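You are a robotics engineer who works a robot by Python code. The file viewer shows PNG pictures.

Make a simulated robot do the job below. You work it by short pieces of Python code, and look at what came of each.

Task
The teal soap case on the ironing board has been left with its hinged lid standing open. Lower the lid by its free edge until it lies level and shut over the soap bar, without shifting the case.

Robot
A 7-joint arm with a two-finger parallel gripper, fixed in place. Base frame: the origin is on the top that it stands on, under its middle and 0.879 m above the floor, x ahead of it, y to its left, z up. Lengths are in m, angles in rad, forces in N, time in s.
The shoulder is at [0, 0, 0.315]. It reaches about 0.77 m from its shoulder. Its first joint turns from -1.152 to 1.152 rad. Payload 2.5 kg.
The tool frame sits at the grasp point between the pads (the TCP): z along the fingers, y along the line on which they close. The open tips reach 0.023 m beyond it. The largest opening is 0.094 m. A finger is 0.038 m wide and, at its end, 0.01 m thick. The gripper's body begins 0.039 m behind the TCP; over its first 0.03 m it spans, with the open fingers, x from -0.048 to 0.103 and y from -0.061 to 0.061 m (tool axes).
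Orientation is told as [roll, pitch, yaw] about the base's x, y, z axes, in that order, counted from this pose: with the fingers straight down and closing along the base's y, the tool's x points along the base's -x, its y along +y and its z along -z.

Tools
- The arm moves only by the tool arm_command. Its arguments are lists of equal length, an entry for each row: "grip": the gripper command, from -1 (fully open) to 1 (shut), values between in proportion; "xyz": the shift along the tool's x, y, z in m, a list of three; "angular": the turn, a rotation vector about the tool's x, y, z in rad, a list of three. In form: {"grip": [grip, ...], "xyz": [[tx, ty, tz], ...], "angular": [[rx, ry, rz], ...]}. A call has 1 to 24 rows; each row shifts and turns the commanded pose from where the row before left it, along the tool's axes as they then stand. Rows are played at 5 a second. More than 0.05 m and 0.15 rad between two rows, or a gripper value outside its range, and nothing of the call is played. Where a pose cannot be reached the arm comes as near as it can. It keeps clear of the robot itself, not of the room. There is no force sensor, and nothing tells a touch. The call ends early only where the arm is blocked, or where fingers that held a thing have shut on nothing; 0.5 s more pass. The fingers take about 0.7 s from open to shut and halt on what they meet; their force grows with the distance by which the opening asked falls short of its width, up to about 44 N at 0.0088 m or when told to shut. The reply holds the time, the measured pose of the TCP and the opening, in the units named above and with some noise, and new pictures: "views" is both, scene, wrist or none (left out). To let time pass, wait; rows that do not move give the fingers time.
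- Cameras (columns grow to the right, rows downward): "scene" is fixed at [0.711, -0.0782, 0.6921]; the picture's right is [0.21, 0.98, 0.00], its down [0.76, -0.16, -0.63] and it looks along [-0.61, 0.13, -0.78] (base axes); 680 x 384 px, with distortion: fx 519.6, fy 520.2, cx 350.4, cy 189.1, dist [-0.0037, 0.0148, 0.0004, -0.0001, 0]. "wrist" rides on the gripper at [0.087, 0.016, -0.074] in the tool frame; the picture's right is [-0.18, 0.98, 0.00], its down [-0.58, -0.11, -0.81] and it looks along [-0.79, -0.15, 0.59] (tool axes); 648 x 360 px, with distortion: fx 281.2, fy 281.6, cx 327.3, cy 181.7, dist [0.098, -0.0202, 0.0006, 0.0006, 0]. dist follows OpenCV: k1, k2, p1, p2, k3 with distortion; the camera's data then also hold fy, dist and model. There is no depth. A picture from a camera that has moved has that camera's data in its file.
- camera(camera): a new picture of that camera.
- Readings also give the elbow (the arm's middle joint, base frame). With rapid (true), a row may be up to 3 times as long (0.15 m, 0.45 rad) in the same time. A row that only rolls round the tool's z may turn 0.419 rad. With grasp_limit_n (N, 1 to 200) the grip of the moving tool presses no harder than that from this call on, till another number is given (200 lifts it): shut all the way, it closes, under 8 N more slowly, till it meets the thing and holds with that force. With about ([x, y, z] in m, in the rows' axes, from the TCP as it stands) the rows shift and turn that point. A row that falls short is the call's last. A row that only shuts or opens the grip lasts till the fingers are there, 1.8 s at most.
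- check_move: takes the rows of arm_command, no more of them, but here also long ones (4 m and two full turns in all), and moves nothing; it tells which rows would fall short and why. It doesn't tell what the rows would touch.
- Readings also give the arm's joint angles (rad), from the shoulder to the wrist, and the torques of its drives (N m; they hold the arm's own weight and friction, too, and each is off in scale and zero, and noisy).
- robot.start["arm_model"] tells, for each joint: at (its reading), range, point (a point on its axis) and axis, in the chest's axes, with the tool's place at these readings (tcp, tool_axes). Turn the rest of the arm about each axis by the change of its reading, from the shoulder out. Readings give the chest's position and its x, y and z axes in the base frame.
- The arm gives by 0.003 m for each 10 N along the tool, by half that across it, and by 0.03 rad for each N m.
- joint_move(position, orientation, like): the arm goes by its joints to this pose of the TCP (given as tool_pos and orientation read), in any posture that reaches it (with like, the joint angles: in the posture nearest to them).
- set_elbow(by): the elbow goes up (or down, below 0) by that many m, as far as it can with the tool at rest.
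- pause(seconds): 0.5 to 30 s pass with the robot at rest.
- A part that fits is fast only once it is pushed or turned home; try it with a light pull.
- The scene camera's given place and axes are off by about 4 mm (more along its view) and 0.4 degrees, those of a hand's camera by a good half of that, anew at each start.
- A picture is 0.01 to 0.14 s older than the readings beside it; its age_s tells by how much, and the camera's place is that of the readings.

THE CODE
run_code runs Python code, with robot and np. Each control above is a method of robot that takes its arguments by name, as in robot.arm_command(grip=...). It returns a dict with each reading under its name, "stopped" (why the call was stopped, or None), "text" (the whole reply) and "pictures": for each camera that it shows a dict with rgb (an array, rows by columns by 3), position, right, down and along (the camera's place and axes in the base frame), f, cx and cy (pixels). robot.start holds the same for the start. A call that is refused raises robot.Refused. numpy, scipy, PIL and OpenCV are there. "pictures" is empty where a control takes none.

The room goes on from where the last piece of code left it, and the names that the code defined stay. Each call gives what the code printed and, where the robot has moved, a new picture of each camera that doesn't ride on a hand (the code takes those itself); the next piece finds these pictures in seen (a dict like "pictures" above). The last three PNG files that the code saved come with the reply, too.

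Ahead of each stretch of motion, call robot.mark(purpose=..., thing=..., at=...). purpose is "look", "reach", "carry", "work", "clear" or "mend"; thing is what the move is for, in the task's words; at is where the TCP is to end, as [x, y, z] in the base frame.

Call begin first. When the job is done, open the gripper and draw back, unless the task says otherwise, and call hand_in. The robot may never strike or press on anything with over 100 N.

Request:
begin()

```text
The code runs in /workdir/runs/start0.
t: 0.0
tool_pos: [0.2992, 0.0994, 0.2511]
orientation: [-0.001, -0.002, 0.0]
gripper_width: 0.094
joint angles: [-0.316, 0.169, 0.005, 2.152, -0.003, 0.819, 0.323]
joint torques: [-0.32, -6.53, 0.99, -2.96, 0.0, -0.01, 0.09]
elbow: [0.0749, 0.023, 0.6028]
chest position: [-0.0008, -0.0005, 0.3162]
chest axes: [[1.0, -0.0004, 0.0], [0.0004, 1.0, 0.0], [0.0, 0.0, 1.0]]
at 0 s; pictures: scene
```

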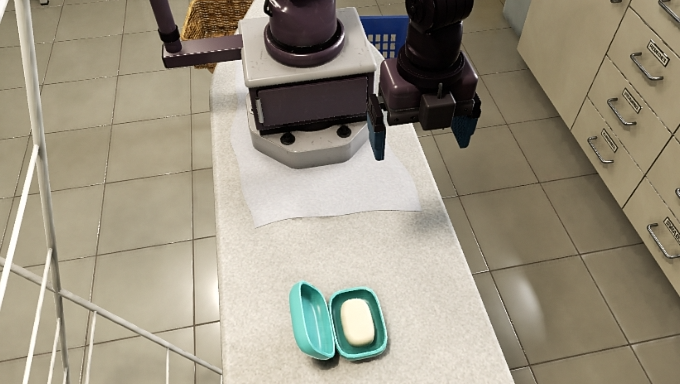

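```python
from PIL import Image
import cv2
print(robot.start.keys())
print(robot.start['arm_model'])
s=robot.camera(camera='scene'); w=robot.camera(camera='wrist')
print(s['text']); print(w['text'])
S=s['pictures']['scene']; W=w['pictures']['wrist']
print({k:v for k,v in S.items() if k!='rgb'}); print({k:v for k,v in W.items() if k!='rgb'})
Image.fromarray(S['rgb'][260:384,270:410]).resize((1120,992),Image.LANCZOS).save('s.png')
Image.fromarray(W['rgb']).resize((1296,720),Image.LANCZOS).save('w.png')
```

```text
dict_keys(['stopped', 'text', 't', 'tool_pos', 'orientation', 'gripper_width', 'joint angles', 'joint torques', 'elbow', 'chest position', 'chest axes', 'pictures', 'arm_model'])
{'at': [-0.31643, 0.16965, 0.00506, 2.15112, -0.00314, 0.81908, 0.32358], 'range': [[-1.11701, 1.11701], [-1.46608, 2.05949], [-2.56563, 2.56563], [0.03491, 2.56563], [-2.86234, 2.86234], [-2.00713, 2.00713], [-3.00197, 3.00197]], 'point': [[0.0, 0.0, -0.115], [0.0, 0.0, 0.0], [0.0144, 0.0047, 0.0887], [0.0737, 0.0243, 0.2911], [0.1581, 0.0524, 0.2457], [0.2996, 0.0996, 0.1066], [0.2998, 0.0996, 0.0426]], 'axis': [[0.0, 0.0, -1.0], [-0.3111, 0.9504, 0.0], [0.1605, 0.0526, 0.9856], [-0.3158, 0.9488, 0.0009], [0.694, 0.2316, -0.6817], [-0.3179, 0.9481, -0.0015], [0.0019, -0.0009, -1.0]], 'slides': [False, False, False, False, False, False, False], 'tcp': [0.3, 0.0995, -0.0644], 'tool_axes': [[-1.0, 0.0001, -0.0019], [0.0001, 1.0, -0.0009], [0.0019, -0.0009, -1.0]]}
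taken
taken
{'position': array([ 0.711 , -0.0782,  0.6921]), 'right': array([0.2061, 0.9785, 0.    ]), 'down': array([ 0.7628, -0.1606, -0.6263]), 'along': array([-0.6129,  0.1291, -0.7795]), 'f': 519.6, 'cx': 350.4, 'cy': 189.1, 'fy': 520.2, 'dist': array([-0.0037,  0.0148,  0.0004, -0.0001,  0.    ]), 'model': 'radial', 'age_s': 0.051}
{'position': array([0.2121, 0.1175, 0.3232]), 'right': array([1.851e-01, 9.827e-01, 8.000e-04]), 'down': array([ 0.5801, -0.1099,  0.8071]), 'along': array([ 0.7933, -0.149 , -0.5903]), 'f': 281.2, 'cx': 327.3, 'cy': 181.7, 'fy': 281.6, 'dist': array([ 0.098 , -0.0202,  0.0006,  0.0006,  0.    ]), 'model': 'radial', 'age_s': 0.024}
at 0 s; pictures: s.png, w.png
```

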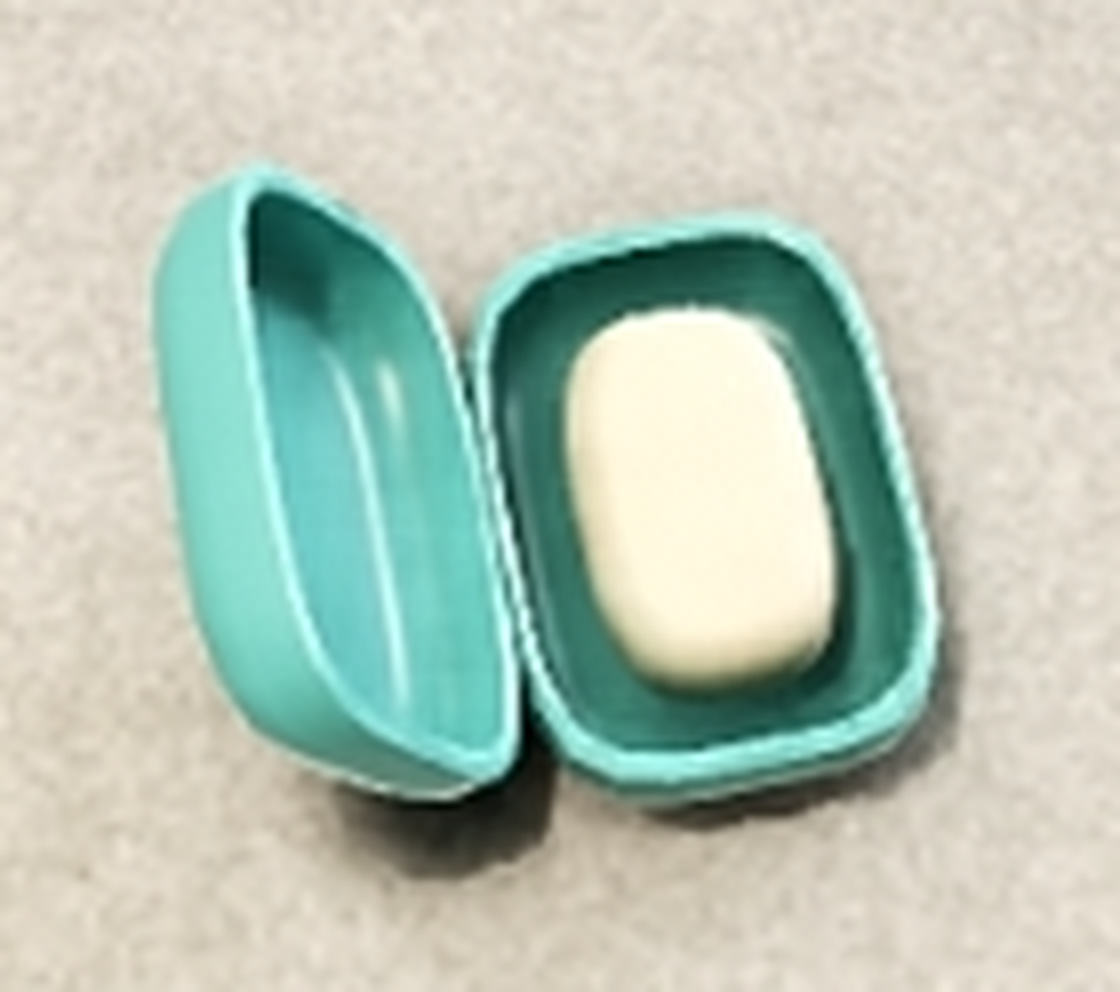

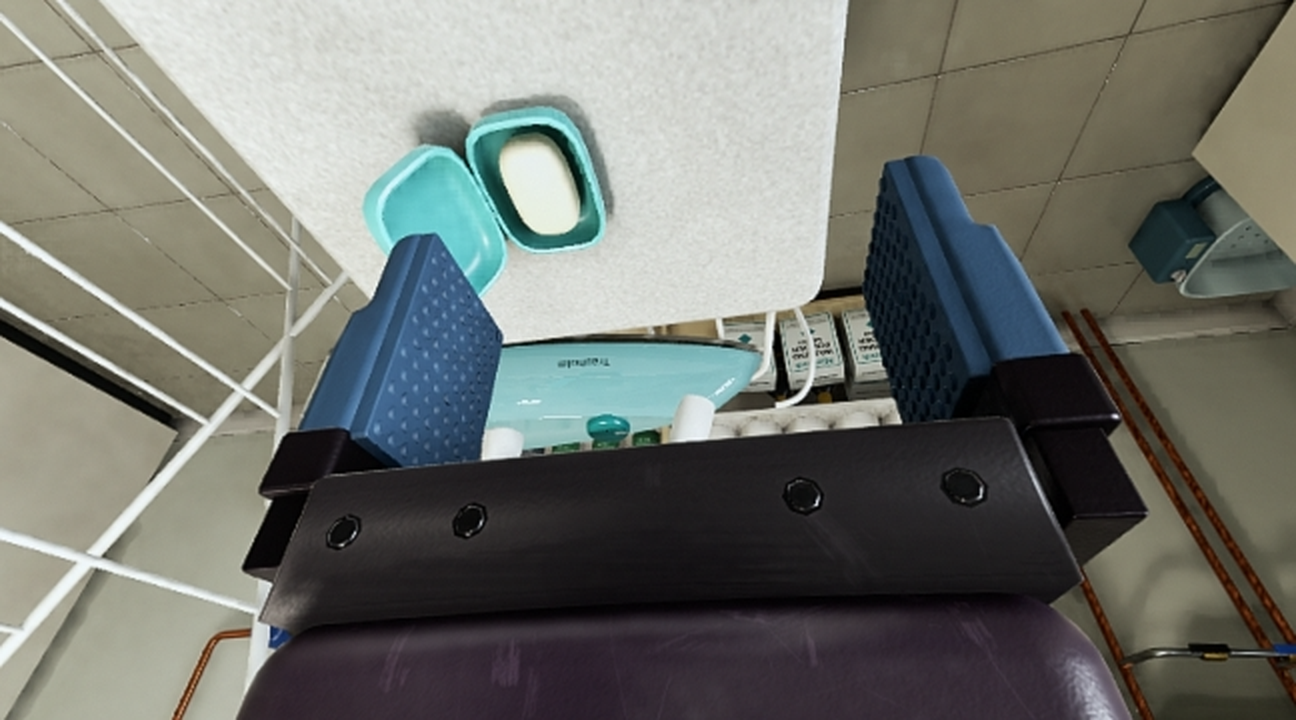

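```python
def avg(cam,n=6):
    ps=[robot.camera(camera=cam)['pictures'][cam] for _ in range(n)]
    P=dict(ps[-1]); P['rgb']=np.mean([p['rgb'].astype(float) for p in ps],0).round().astype(np.uint8)
    for k in ['position','right','down','along']: P[k]=np.mean([p[k] for p in ps],0)
    return P
def KR(P):
    K=np.array([[P['f'],0,P['cx']],[0,P['fy'],P['cy']],[0,0,1.]])
    R=np.array([P['right'],P['down'],P['along']]); u,_,v=np.linalg.svd(R); return K,u@v
def proj(P,X):
    K,R=KR(P); X=np.atleast_2d(X).astype(float); Xc=(X-P['position'])@R.T
    return cv2.projectPoints(Xc,np.zeros(3),np.zeros(3),K,np.array(P['dist'],float))[0].reshape(-1,2)
def ray(P,uv):
    K,R=KR(P); n=cv2.undistortPoints(np.array(uv,float).reshape(-1,1,2),K,np.array(P['dist'],float)).reshape(-1,2)
    d=np.c_[n,np.ones(len(n))]@R; return d/np.linalg.norm(d,axis=1)[:,None]
def onz(P,uv,z):
    d=ray(P,uv); return P['position']+d*((z-P['position'][2])/d[:,2])[:,None]
def crop(P,box,sc,name,lines=[]):
    x0,y0,x1,y1=box
    im=np.array(Image.fromarray(P['rgb'][y0:y1,x0:x1]).resize(((x1-x0)*sc,(y1-y0)*sc),Image.BICUBIC))
    for X,c in lines:
        uv=(proj(P,X)-[x0,y0]+0.5)*sc-0.5
        cv2.polylines(im,[uv.round().astype(np.int32)],False,c,1,cv2.LINE_AA)
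    Image.fromarray(im).save(name)
S0=avg('scene'); W0=avg('wrist')
print({k:v for k,v in W0.items() if k!='rgb'})
crop(S0,(280,270,400,370),10,'s.png'); crop(W0,(175,40,315,155),9,'w.png')
for z in (0,0.02,0.03): print(onz(S0,[[358,322]],z), onz(W0,[[268,92]],z))
```

```text
{'position': array([0.2121, 0.1175, 0.3232]), 'right': array([1.851e-01, 9.827e-01, 8.000e-04]), 'down': array([ 0.5801, -0.1099,  0.8071]), 'along': array([ 0.7933, -0.149 , -0.5903]), 'f': 281.2, 'cx': 327.3, 'cy': 181.7, 'fy': 281.6, 'dist': array([ 0.098 , -0.0202,  0.0006,  0.0006,  0.    ]), 'model': 'radial', 'age_s': 0.024}
[[ 0.40527573 -0.00278168  0.        ]] [[ 0.43113158 -0.00462565  0.        ]]
[[ 0.41411041 -0.00496108  0.02      ]] [[0.41757765 0.00293163 0.02      ]]
[[ 0.41852776 -0.00605079  0.03      ]] [[0.41080068 0.00671027 0.03      ]]
at 0 s; pictures: s.png, w.png
```

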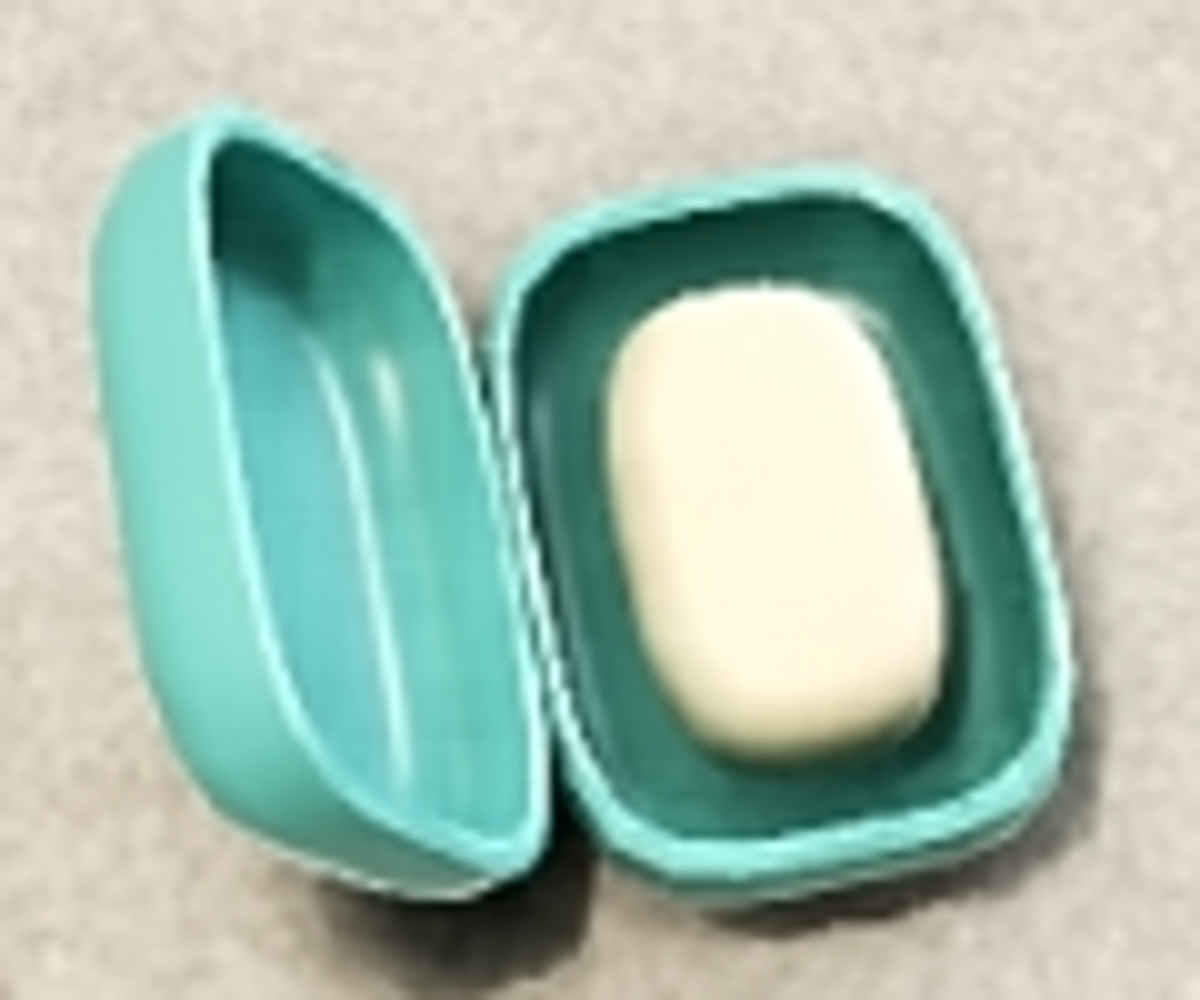

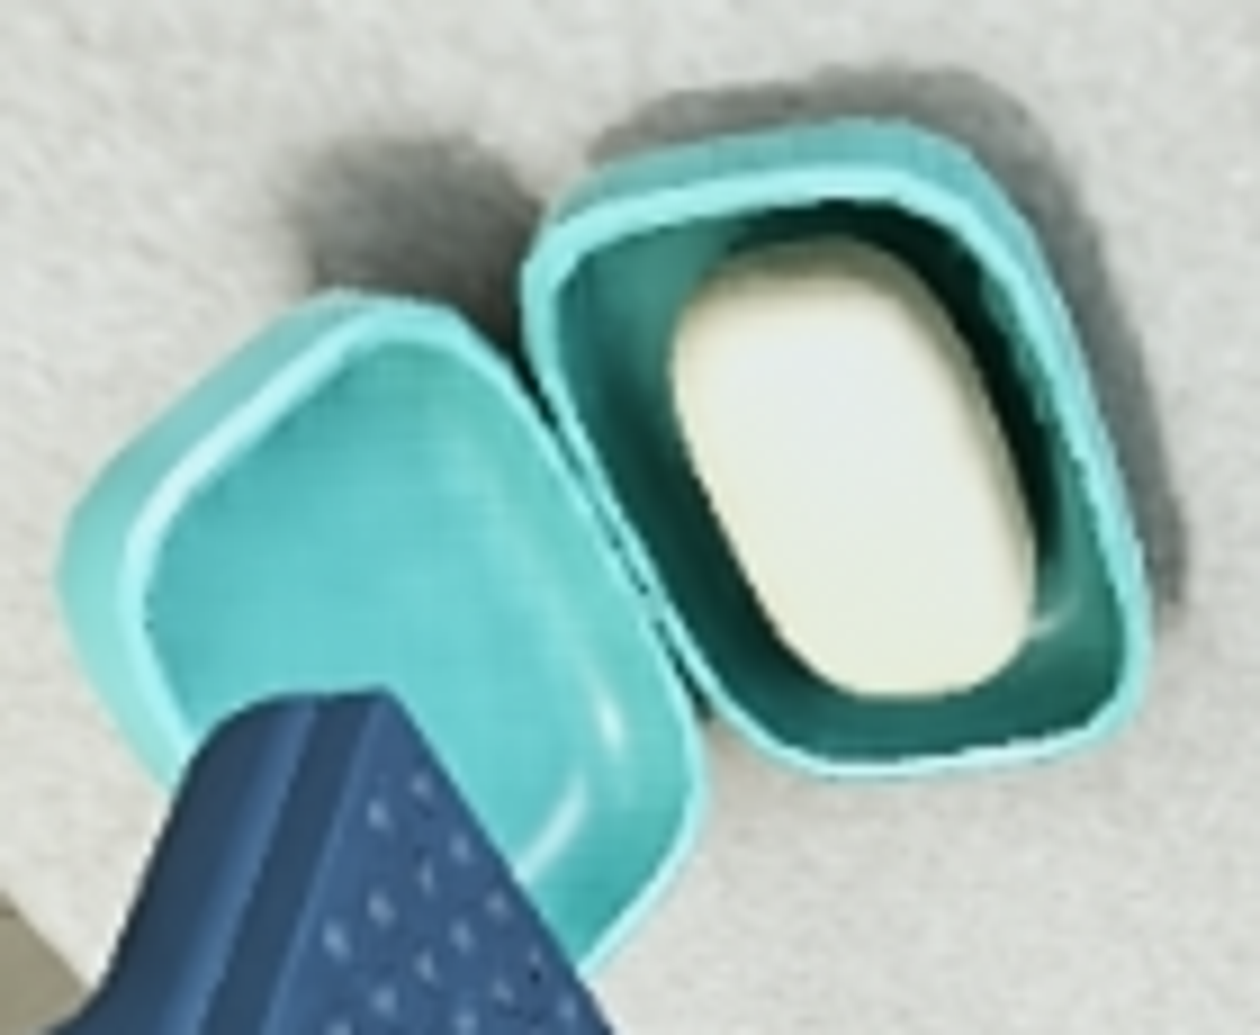

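```python
from scipy.optimize import least_squares
from scipy.spatial.transform import Rotation as Rot
from scipy.spatial import cKDTree
def px(l,o,sc): return (np.array(l,float)+0.5)/sc-0.5+o
sb=px([(830,180),(750,187),(650,210),(570,235),(520,280),(503,340),(505,420),(520,510),(540,610),(560,700),(590,790),(630,840),(690,858),(780,848),(880,828),(970,800),(1030,765),(1060,700),(1058,630),(1040,530),(1015,420),(985,320),(950,240),(900,195)],[280,270],10)
sl=px([(225,122),(200,160),(202,250),(215,370),(235,480),(260,590),(290,680),(340,765),(410,825),(480,855),(520,850),(540,800),(538,700),(525,590),(505,480),(475,370),(440,280),(390,200),(320,160),(270,135)],[280,270],10)
wb=px([(860,183),(760,188),(660,205),(580,235),(542,290),(548,360),(580,440),(625,530),(675,630),(730,710),(790,760),(860,770),(960,765),(1060,745),(1115,715),(1135,660),(1120,570),(1085,460),(1045,350),(1005,260),(940,205)],[175,40],9)
wl=px([(400,322),(340,345),(270,400),(200,460),(150,525),(130,590),(145,670),(180,740),(450,335),(510,400),(560,480),(610,560),(655,640),(690,720),(697,790),(675,860),(630,920),(595,960)],[175,40],9)
tt=np.linspace(0,2*np.pi,721)
def se(a,b,n):
    r=(np.abs(np.cos(tt)/a)**n+np.abs(np.sin(tt)/b)**n)**(-1/n); return np.c_[r*np.cos(tt),r*np.sin(tt),0*tt]
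def model(p):
    cx,cy,h,yaw,a,b,n,th,g,dz=p[:10]
    B=se(a,b,n); H=np.array([0,-b-g,dz]); L=Rot.from_rotvec([th,0,0]).apply(B-H)+H
    R=Rot.from_rotvec([0,0,yaw]); c=np.array([cx,cy,h])
    return R.apply(B)+c,R.apply(L)+c,R.apply(H)+c
def dist(curve,pts):
    i=cKDTree(curve[:-1]).query(pts)[1]; t=curve[(i+1)%720]-curve[(i-1)%720]; t/=np.linalg.norm(t,axis=1)[:,None]
    d=pts-curve[i]; return d[:,0]*t[:,1]-d[:,1]*t[:,0]
def res(p):
    B,L,H=model(p); o=p[10:13]; o2=p[13:16]
    return np.r_[dist(proj(S0,B+o),sb),dist(proj(S0,L+o),sl),dist(proj(W0,B+o2),wb),dist(proj(W0,L+o2),wl),o/0.006*0.4,o2/0.003*0.4,p[9]/0.002*0.4]
p0=np.array([0.417,0,0.025,0,0.052,0.04,4,1.9,0.002,0,0,0,0,0,0,0])
r=least_squares(res,p0,x_scale=[.01,.01,.01,.1,.01,.01,1,.1,.01,.01]+[.01]*6); p=r.x
np.set_printoptions(precision=4,suppress=True); print(p,np.degrees(p[[3,7]]),np.sqrt(np.mean(r.fun**2)))
B,L,H=model(p); print(H,L[180])
crop(S0,(280,270,400,370),10,'s.png',[(B+p[10:13],(255,0,0)),(L+p[10:13],(0,0,255))]); crop(W0,(175,40,315,155),9,'w.png',[(B+p[13:],(255,0,0)),(L+p[13:],(0,0,255))])
```

```text
[ 0.4221  0.0012  0.022  -0.0055  0.0476  0.0342  3.7902  2.1035  0.0019
  0.0003 -0.0073 -0.0075  0.0065  0.0018  0.0019 -0.0016] [ -0.3173 120.5214] 0.365145055942389
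[ 0.4219 -0.0349  0.0223] [ 0.4217 -0.0703  0.083 ]
at 0 s; pictures: s.png, w.png
```

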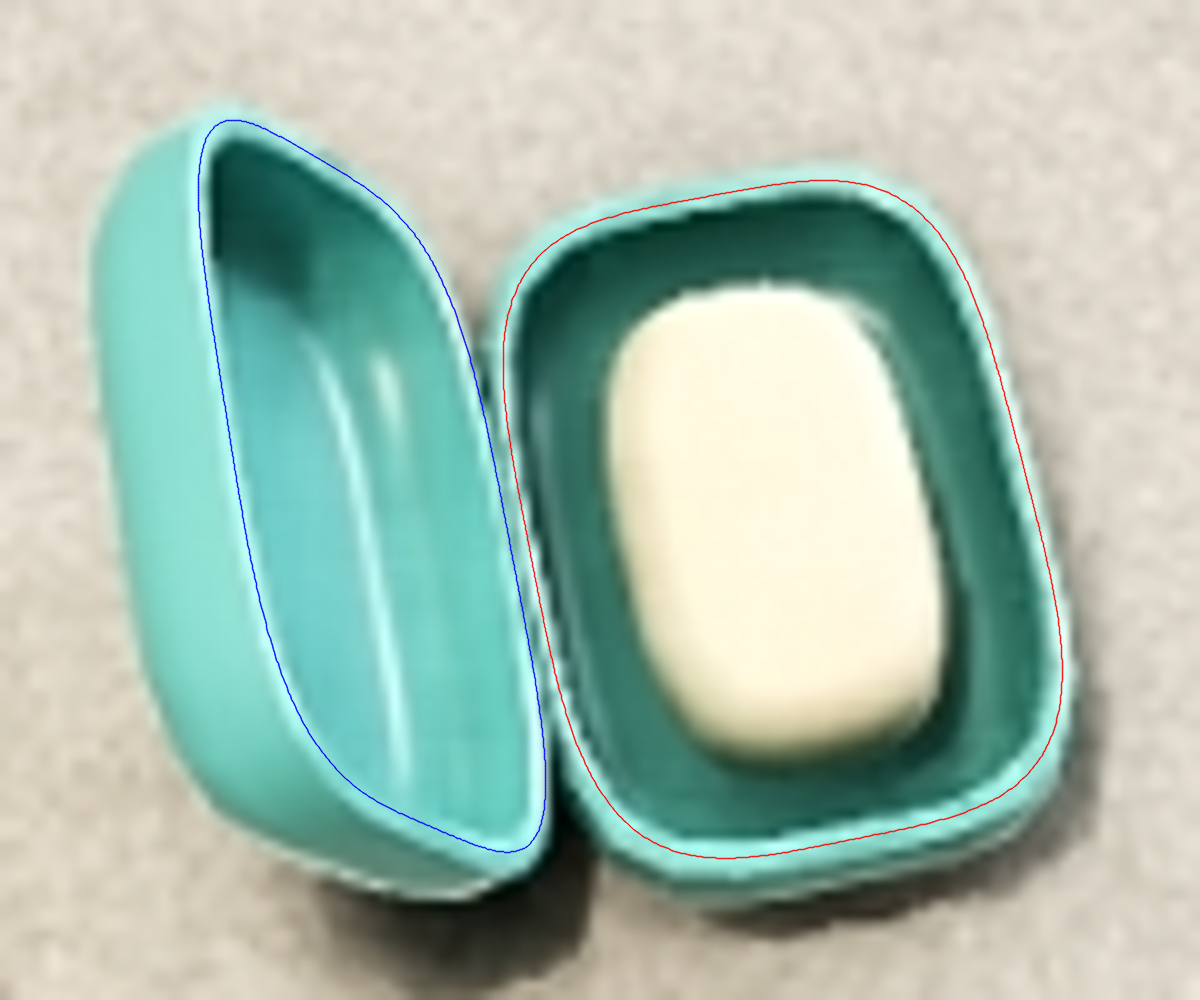

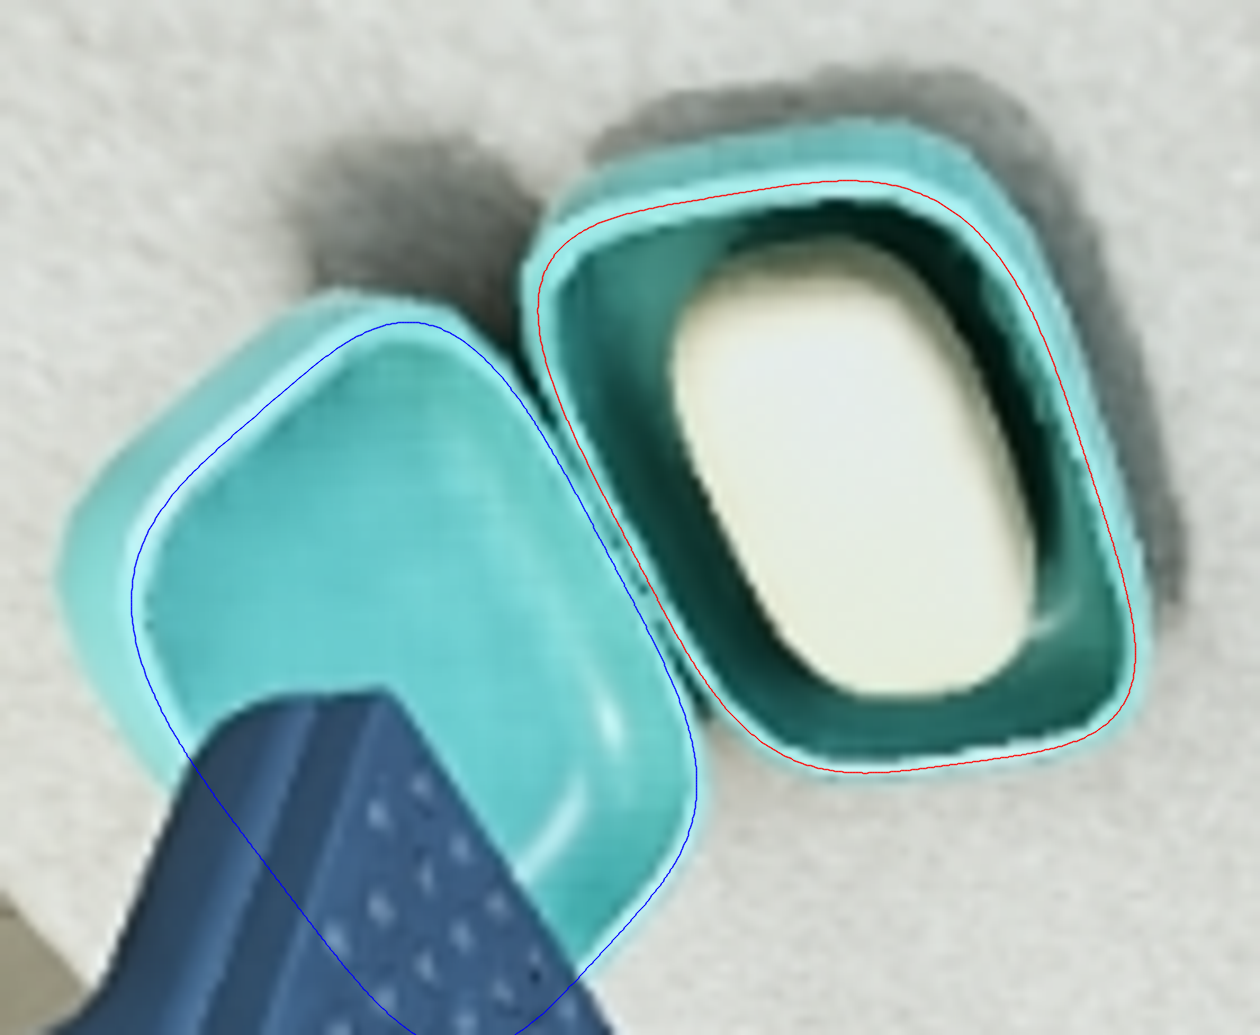

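```python
def tri(Ps,uvs):
    A=np.zeros((3,3));b=np.zeros(3)
    for P,uv in zip(Ps,uvs):
        d=ray(P,[uv])[0];M=np.eye(3)-np.outer(d,d);A+=M;b+=M@P['position']
    X=np.linalg.solve(A,b);return X,[proj(P,X)[0]-uv for P,uv in zip(Ps,uvs)]
print(tri([S0,W0],[(57,290),(145,165)]))
print(tri([S0,W0],[(37,147),(140,208)]))
print(tri([S0,W0],[(50,250),(145,144)]))
for z in (0,.1,.2,.3,.4): print(z,onz(S0,[(25,0),(37,147),(57,290)],z).tolist())
R0=np.diag([-1.,1,-1])
def Rof(o): return Rot.from_euler('xyz',o).as_matrix()@R0
def rows(start,poses):
    x,R=start; xyz=[];ang=[]
    for x2,R2 in poses:
        xyz.append((R.T@(x2-x)).tolist()); ang.append(Rot.from_matrix(R.T@R2).as_rotvec().tolist()); x,R=x2,R2
    return xyz,ang
def lidpose(th,u,v,al,H,yaw=0):
    th,al=np.radians([th,al]); Rz=Rot.from_rotvec([0,0,yaw]).as_matrix()
    return H+Rz@(u*np.array([0,np.cos(th),np.sin(th)])+v*np.array([0,-np.sin(th),np.cos(th)])), Rz@Rof([al-np.pi/2,0,0])
cur=(np.array(robot.start['tool_pos']),Rof(robot.start['orientation']))
ps=[lidpose(120,.125,.01,120,H)]+[lidpose(t,.078,.01,t,H) for t in (120,100,80,60,45)]+[lidpose(0,.08,.025,45,H)]
xyz,ang=rows(cur,ps)
print(robot.check_move(grip=[-1]*len(ps),xyz=xyz,angular=ang)['text'])
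print([q[0] for q in ps])
```

```text
(array([ 0.4254, -0.2489,  0.1401]), [array([92.1038, 37.6367]), array([-109.1725,   31.5909])])
(array([ 0.3811, -0.1917,  0.2703]), [array([133.2856,  73.0968]), array([-215.3211,  106.1529])])
(array([ 0.3906, -0.235 ,  0.1538]), [array([108.9344,  42.1245]), array([-142.4782,   43.5933])])
0 [[-0.565726502256744, -0.6098388575792989, 0.0], [-0.047668814202725285, -0.5032943755863588, 1.1102230246251565e-16], [0.2642988387917274, -0.42704524326069765, 0.0]]
0.1 [[-0.3812551105132468, -0.5330235335539704, 0.09999999999999998], [0.06194956669638241, -0.4418734283841686, 0.09999999999999998], [0.3288417027143213, -0.37664136473726206, 0.09999999999999998]]
0.2 [[-0.19678371876974976, -0.4562082095286418, 0.19999999999999996], [0.17156794759549032, -0.38045248118197833, 0.19999999999999996], [0.39338456663691523, -0.3262374862138265, 0.20000000000000007]]
0.3 [[-0.012312327026252512, -0.37939288550331324, 0.3], [0.2811863284945982, -0.31903153397978806, 0.3], [0.45792743055950913, -0.27583360769039095, 0.3]]
0.4 [[0.17215906471724463, -0.3025775614779847, 0.4], [0.390804709393706, -0.2576105867775978, 0.4], [0.5224702944821031, -0.2254297291669553, 0.4]]
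every row is in reach
[array([ 0.4219, -0.1061,  0.1255]), array([ 0.4219, -0.0826,  0.0848]), array([ 0.4219, -0.0583,  0.0974]), array([ 0.4219, -0.0312,  0.1008]), array([ 0.4219, -0.0046,  0.0948]), array([0.4219, 0.0132, 0.0845]), array([0.4219, 0.0451, 0.0473])]
at 0 s; pictures: scene
```

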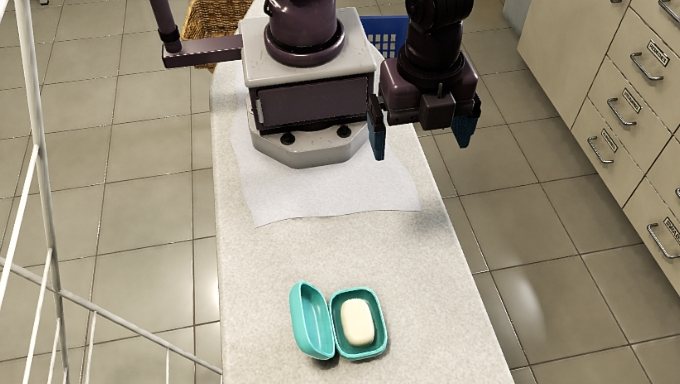

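```python
log=[]
def go(poses,grips,**kw):
    global cur
    xyz,ang=rows(cur,poses)
    r=robot.arm_command(grip=[float(g) for g in grips],xyz=xyz,angular=ang,**kw); cur=poses[-1]; log.append(r)
    print(r['text']); print('aim',cur[0],Rot.from_matrix(cur[1]@R0).as_euler('xyz'),'stopped',r['stopped']); return r
def gw(w): return 1-2*w/0.094
G=lidpose(120.5,.078,.01,120,H)
BP=np.array([cur[0],[0.335,0,0.23],G[0]+0.09*np.array([0,-.5,.866]),G[0]])
def bez(P,t): return (1-t)**3*P[0]+3*t*(1-t)**2*P[1]+3*t*t*(1-t)*P[2]+t**3*P[3]
def ease(n):
    s=np.arange(1,n+1)/n; return 0.35*s+0.65*(3*s*s-2*s**3)
robot.mark(purpose='reach',thing="the free edge of the soap case's lid",at=G[0].tolist())
e=ease(11)
r=go([(bez(BP,0.58*s),Rof([np.radians(24)*s,0,0])) for s in e],[gw(0.094-0.014*s) for s in e])
W1=avg('wrist'); S1=avg('scene')
crop(W1,(0,0,648,360),2,'w.png',[(B,(255,0,0)),(L,(0,0,255))])
```

```text
t: 2.9
tool_pos: [0.3864, -0.0641, 0.1725]
orientation: [0.42, -0.004, 0.003]
gripper_width: 0.079
joint angles: [0.332, 0.62, 0.0, 1.831, 0.511, 0.902, -0.7]
joint torques: [-0.38, -9.58, 1.15, -2.45, 0.24, 0.24, 0.16]
elbow: [0.1857, -0.0642, 0.5424]
joints allow a turn about the tool's z of: [4.014, -3.142]
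chest position: [-0.0008, -0.0005, 0.3162]
chest axes: [[1.0, 0.0, 0.0], [0.0, 1.0, 0.0], [0.0, 0.0, 1.0]]
aim [ 0.3861 -0.0632  0.1745] [0.4189 0.     0.    ] stopped None
at 3 s; pictures: scene, w.png
```

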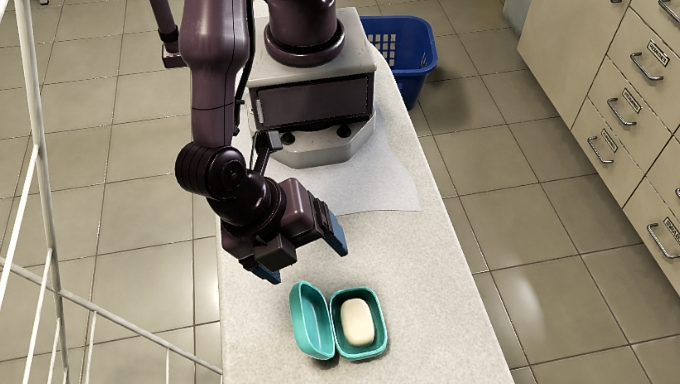

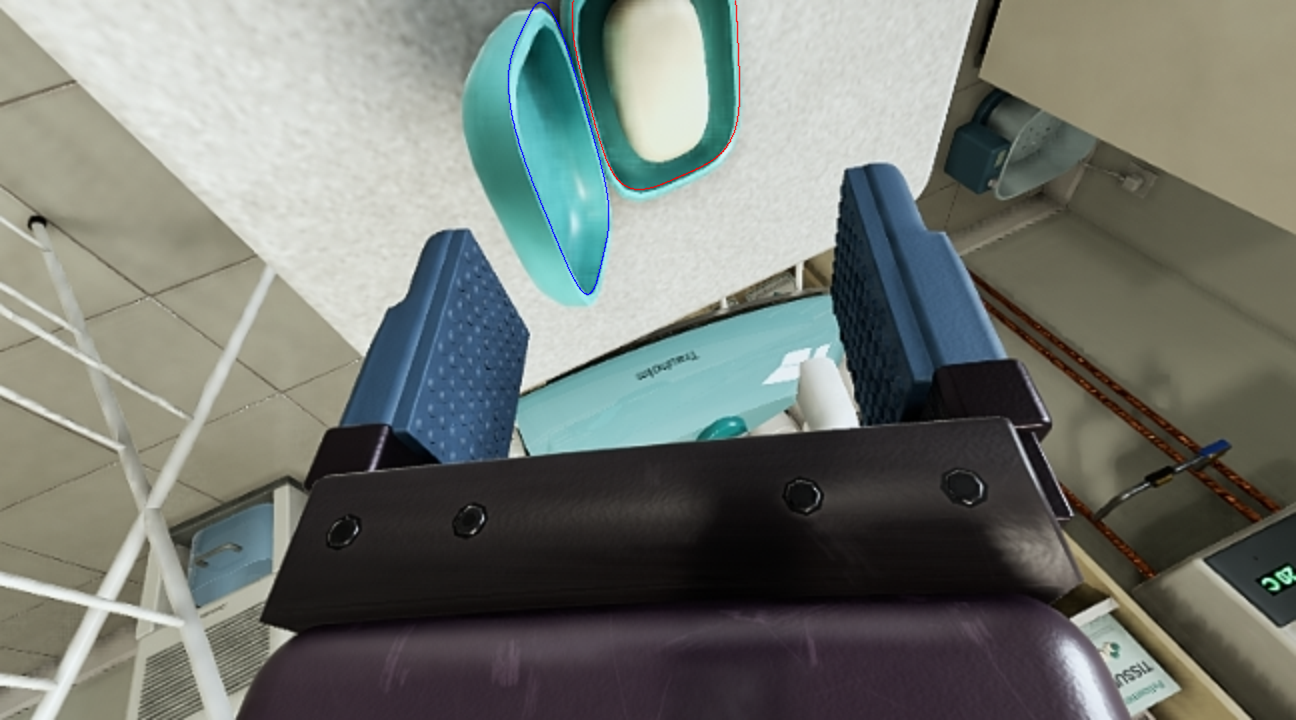

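```python
crop(W1,(220,0,385,165),7,'w.png'); crop(S1,(215,170,400,370),5,'s.png')
print({k:v for k,v in W1.items() if k!='rgb'})
r=robot.camera(camera='wrist'); print(r.keys())
```

```text
{'position': array([ 0.3003, -0.0791,  0.2474]), 'right': array([0.1795, 0.899 , 0.3995]), 'down': array([ 0.5814, -0.4244,  0.6941]), 'along': array([ 0.7935,  0.1077, -0.5988]), 'f': 281.2, 'cx': 327.3, 'cy': 181.7, 'fy': 281.6, 'dist': array([ 0.098 , -0.0202,  0.0006,  0.0006,  0.    ]), 'model': 'radial', 'age_s': 0.041}
dict_keys(['stopped', 'text', 'taken', 'pictures'])
at 3 s; pictures: w.png, s.png
```

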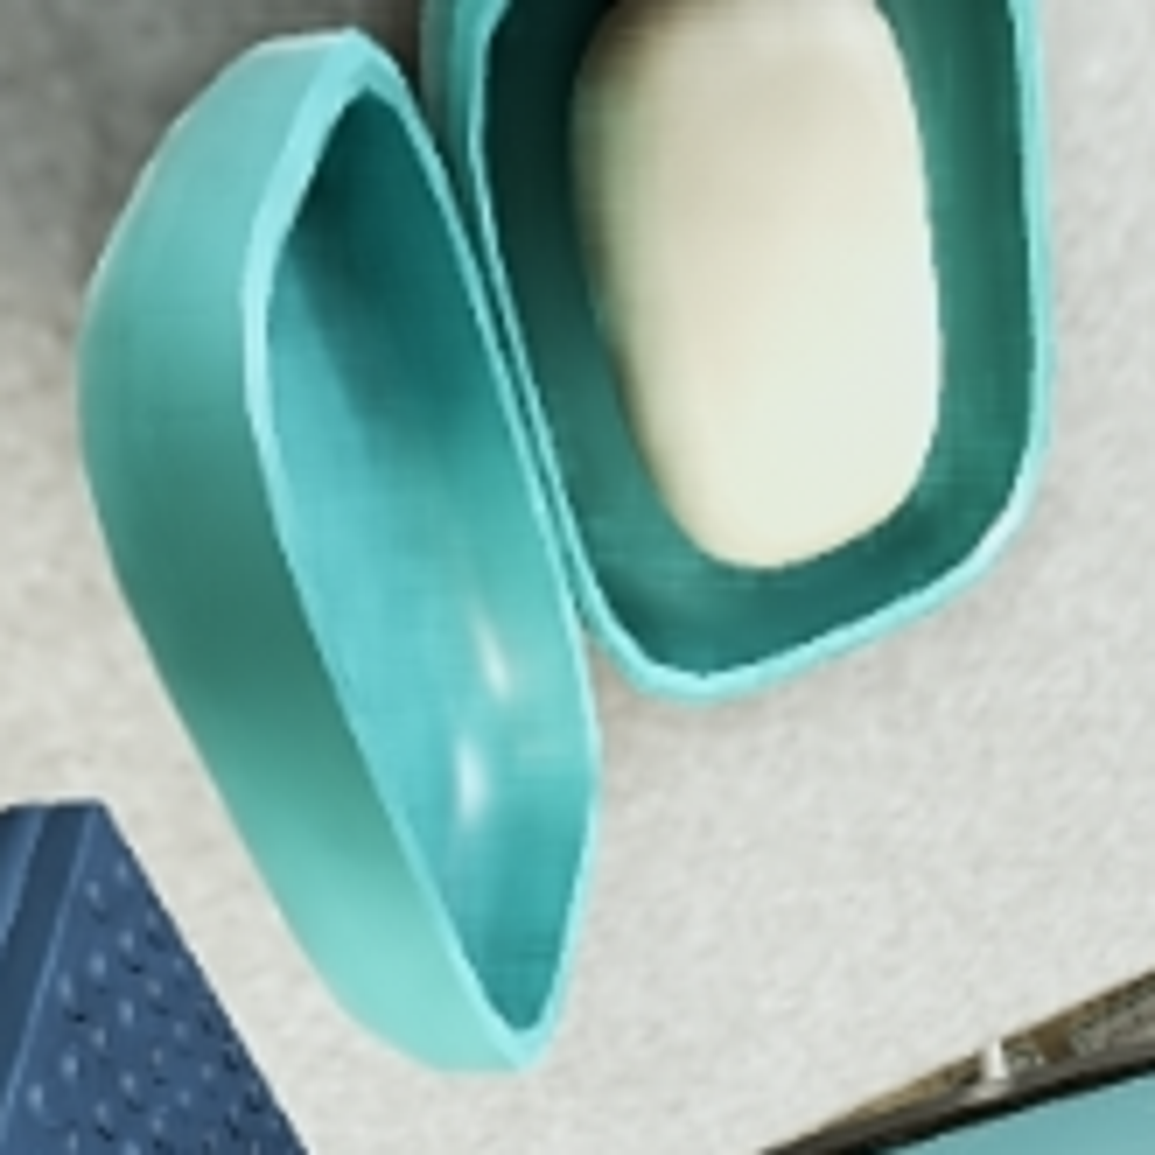

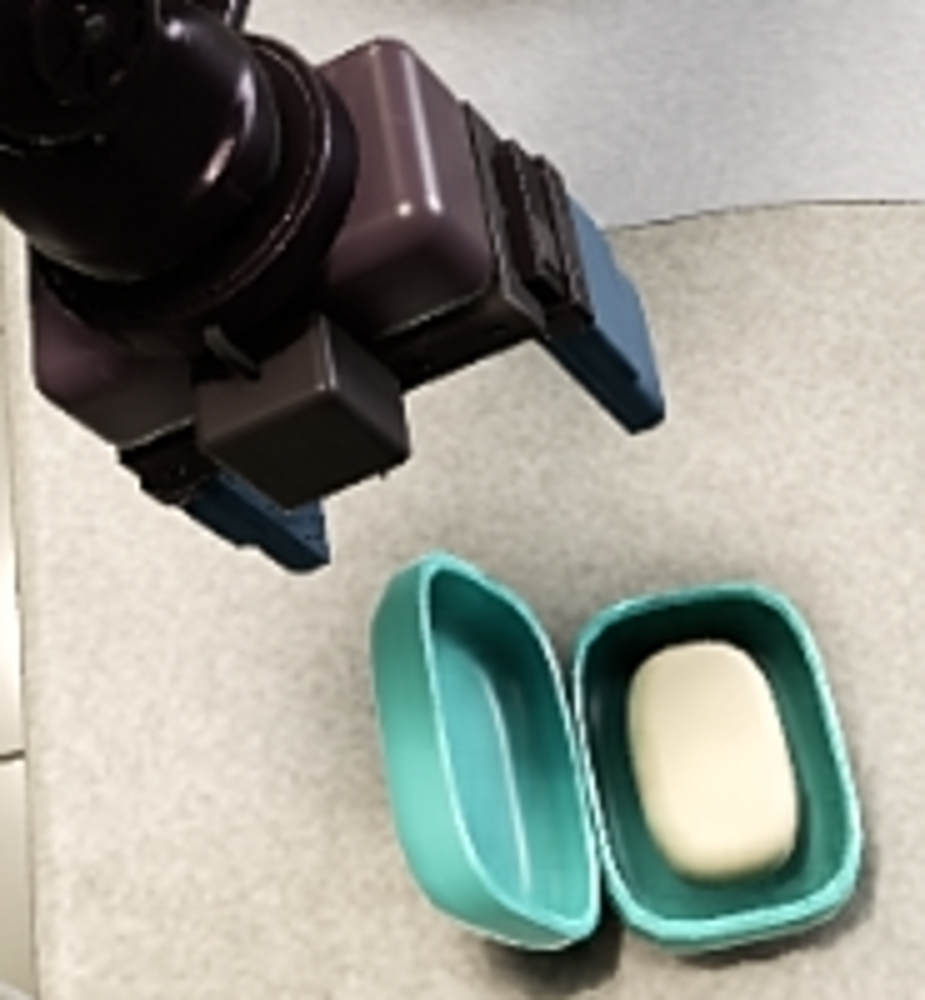

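```python
w1l=px([(362,68),(330,95),(298,165),(268,240),(256,300),(258,400),(275,500),(305,610),(350,730),(400,850),(450,950),(490,1015),(522,1048),(552,1015),(575,920),(595,800),(597,720),(580,620),(550,510),(510,380),(470,250),(435,160),(400,95)],[220,0],7)
w1b=px([(482,20),(474,100),(482,200),(510,330),(545,450),(580,560),(610,635),(650,675),(705,688),(770,672),(860,630),(950,580),(1005,530),(1035,450),(1044,350),(1041,230),(1032,110),(1022,20)],[220,0],7)
def adj(P,e):
    K,R=KR(P); Q=dict(P); Q['position']=P['position']+R.T@e[:3]; R2=Rot.from_rotvec(e[3:]).as_matrix()@R
    Q['right'],Q['down'],Q['along']=R2; return Q
def toolof(P):
    K,R=KR(P); 
    return P['position']-(R.T@RCT)@np.array([0.087,0.016,-0.074]), R.T@RCT
u_,_,v_=np.linalg.svd(KR(W0)[1]@Rof(robot.start['orientation'])+KR(W1)[1]@Rof(log[0]['orientation'])); RCT=u_@v_
print(RCT,toolof(W0)[0],toolof(W1)[0])
T0=(np.array(robot.start['tool_pos']),Rof(robot.start['orientation'])); T1=(np.array(log[0]['tool_pos']),Rof(log[0]['orientation']))
print(T0[1].T@(W0['position']-T0[0]),T1[1].T@(W1['position']-T1[0]))
def tips(T,w,a): return T[0]+np.array([[a,-w/2,.023],[-a,-w/2,.023],[a,w/2,.023],[-a,w/2,.023]])@T[1].T
f0=px([(436,234),(502,335),(887,162)],[0,0],2); f1=px([(469,229),(529,333),(846,170)],[0,0],2); fs=px([(329,565),(632,434)],[215,170],5)
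print(proj(W0,tips(T0,.094,.017)),f0); print(proj(W1,tips(T1,.079,.017)),f1); print(proj(S1,tips(T1,.079,.017))[[1,3]],fs)
def res(p):
    B,L,H=model(p); es=p[10:16]; ew=p[16:22]; s=adj(S0,es); a=adj(W0,ew); b=adj(W1,ew); d0=p[23:26]; d1=p[26:29]
    return np.r_[dist(proj(s,B),sb),dist(proj(s,L),sl),dist(proj(a,B+d0),wb),dist(proj(a,L+d0),wl),dist(proj(b,B+d1),w1b),dist(proj(b,L+d1),w1l),
      0.25*(proj(a,tips(T0,.094,p[22]))[:3]-f0).ravel(),0.25*(proj(b,tips(T1,.079,p[22]))[:3]-f1).ravel(),0.5*(proj(s,tips(T1,.079,p[22]))[[1,3]]-fs).ravel(),
      0.5*es/[.004,.004,.006,.007,.007,.007],0.5*ew/[.0024,.0024,.0035,.004,.004,.004],p[9]/0.002*0.5,(p[22]-.018)/.003*.5,d0/.001*.5,d1/.001*.5]
p0=np.r_[p[:10],np.zeros(12),.018,np.zeros(6)]
r=least_squares(res,p0,x_scale=[.01,.01,.01,.1,.01,.01,1,.1,.01,.01]+[.01]*19); p=r.x
print(p,np.degrees(p[[3,7]]),np.sqrt(np.mean(r.fun**2))); print(np.sqrt(np.diag(np.linalg.inv(r.jac.T@r.jac)))*.5)
B,L,H=model(p); print(H,L[180])
es=p[10:16]; ew=p[16:22]
nv=Rot.from_rotvec([0,0,p[3]]).apply([0,-np.sin(p[7]),np.cos(p[7])]); Lc=L[:-1].mean(0)
ex=[(B,(255,0,0)),(L,(0,0,255)),(Lc+(L-Lc)*1.02+nv*0.01,(255,255,0)),(Lc+(L-Lc)*0.95+nv*0.017,(255,0,255)),(Lc+(L-Lc)*0.8+nv*0.02,(0,0,0))]
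crop(adj(W1,ew),(220,0,385,165),7,'w.png',[(X+p[26:29],c) for X,c in ex]); crop(adj(S0,es),(280,270,400,370),10,'s.png',ex); crop(adj(W0,ew),(175,40,315,155),9,'w0.png',[(X+p[23:26],c) for X,c in ex])
```

```text
[[-0.1844  0.9828  0.0004]
 [-0.5823 -0.1089 -0.8057]
 [-0.7918 -0.1489  0.5924]] [0.2993 0.1015 0.2494] [ 0.3875 -0.0633  0.1736]
[ 0.087   0.018  -0.0723] [ 0.0858  0.0172 -0.0747]
[[206.6069 113.3333]
 [241.712  164.2473]
 [438.1225  76.1328]
 [428.2423 140.2374]] [[217.75 116.75]
 [250.75 167.25]
 [443.25  80.75]]
[[225.786  104.6608]
 [257.1662 157.3949]
 [419.0042  73.6095]
 [413.0916 137.4479]] [[234.25 114.25]
 [264.25 166.25]
 [422.75  84.75]]
[[287.0883 286.4976]
 [346.0108 261.4675]] [[280.4 282.6]
 [341.  256.4]]
[ 0.4199  0.      0.0195 -0.0016  0.0477  0.0343  3.7203  2.1156  0.0019
  0.0006  0.0033  0.0022  0.0035  0.0081 -0.0044  0.0046 -0.0027 -0.0021
 -0.0046 -0.0018  0.0014  0.0009  0.0182 -0.001   0.0002 -0.0002  0.0018
 -0.0008 -0.0003] [ -0.0911 121.2137] 0.39841809650522597
[0.0009 0.0008 0.0014 0.0038 0.0003 0.0002 0.0743 0.0041 0.0002 0.0002
 0.0025 0.0026 0.0034 0.0039 0.0038 0.0045 0.0006 0.0006 0.0009 0.0032
 0.0029 0.0031 0.0005 0.0008 0.0008 0.0008 0.0007 0.0007 0.0008]
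[ 0.4198 -0.0362  0.0201] [ 0.4198 -0.0722  0.0807]
at 3 s; pictures: w.png, s.png, w0.png
```

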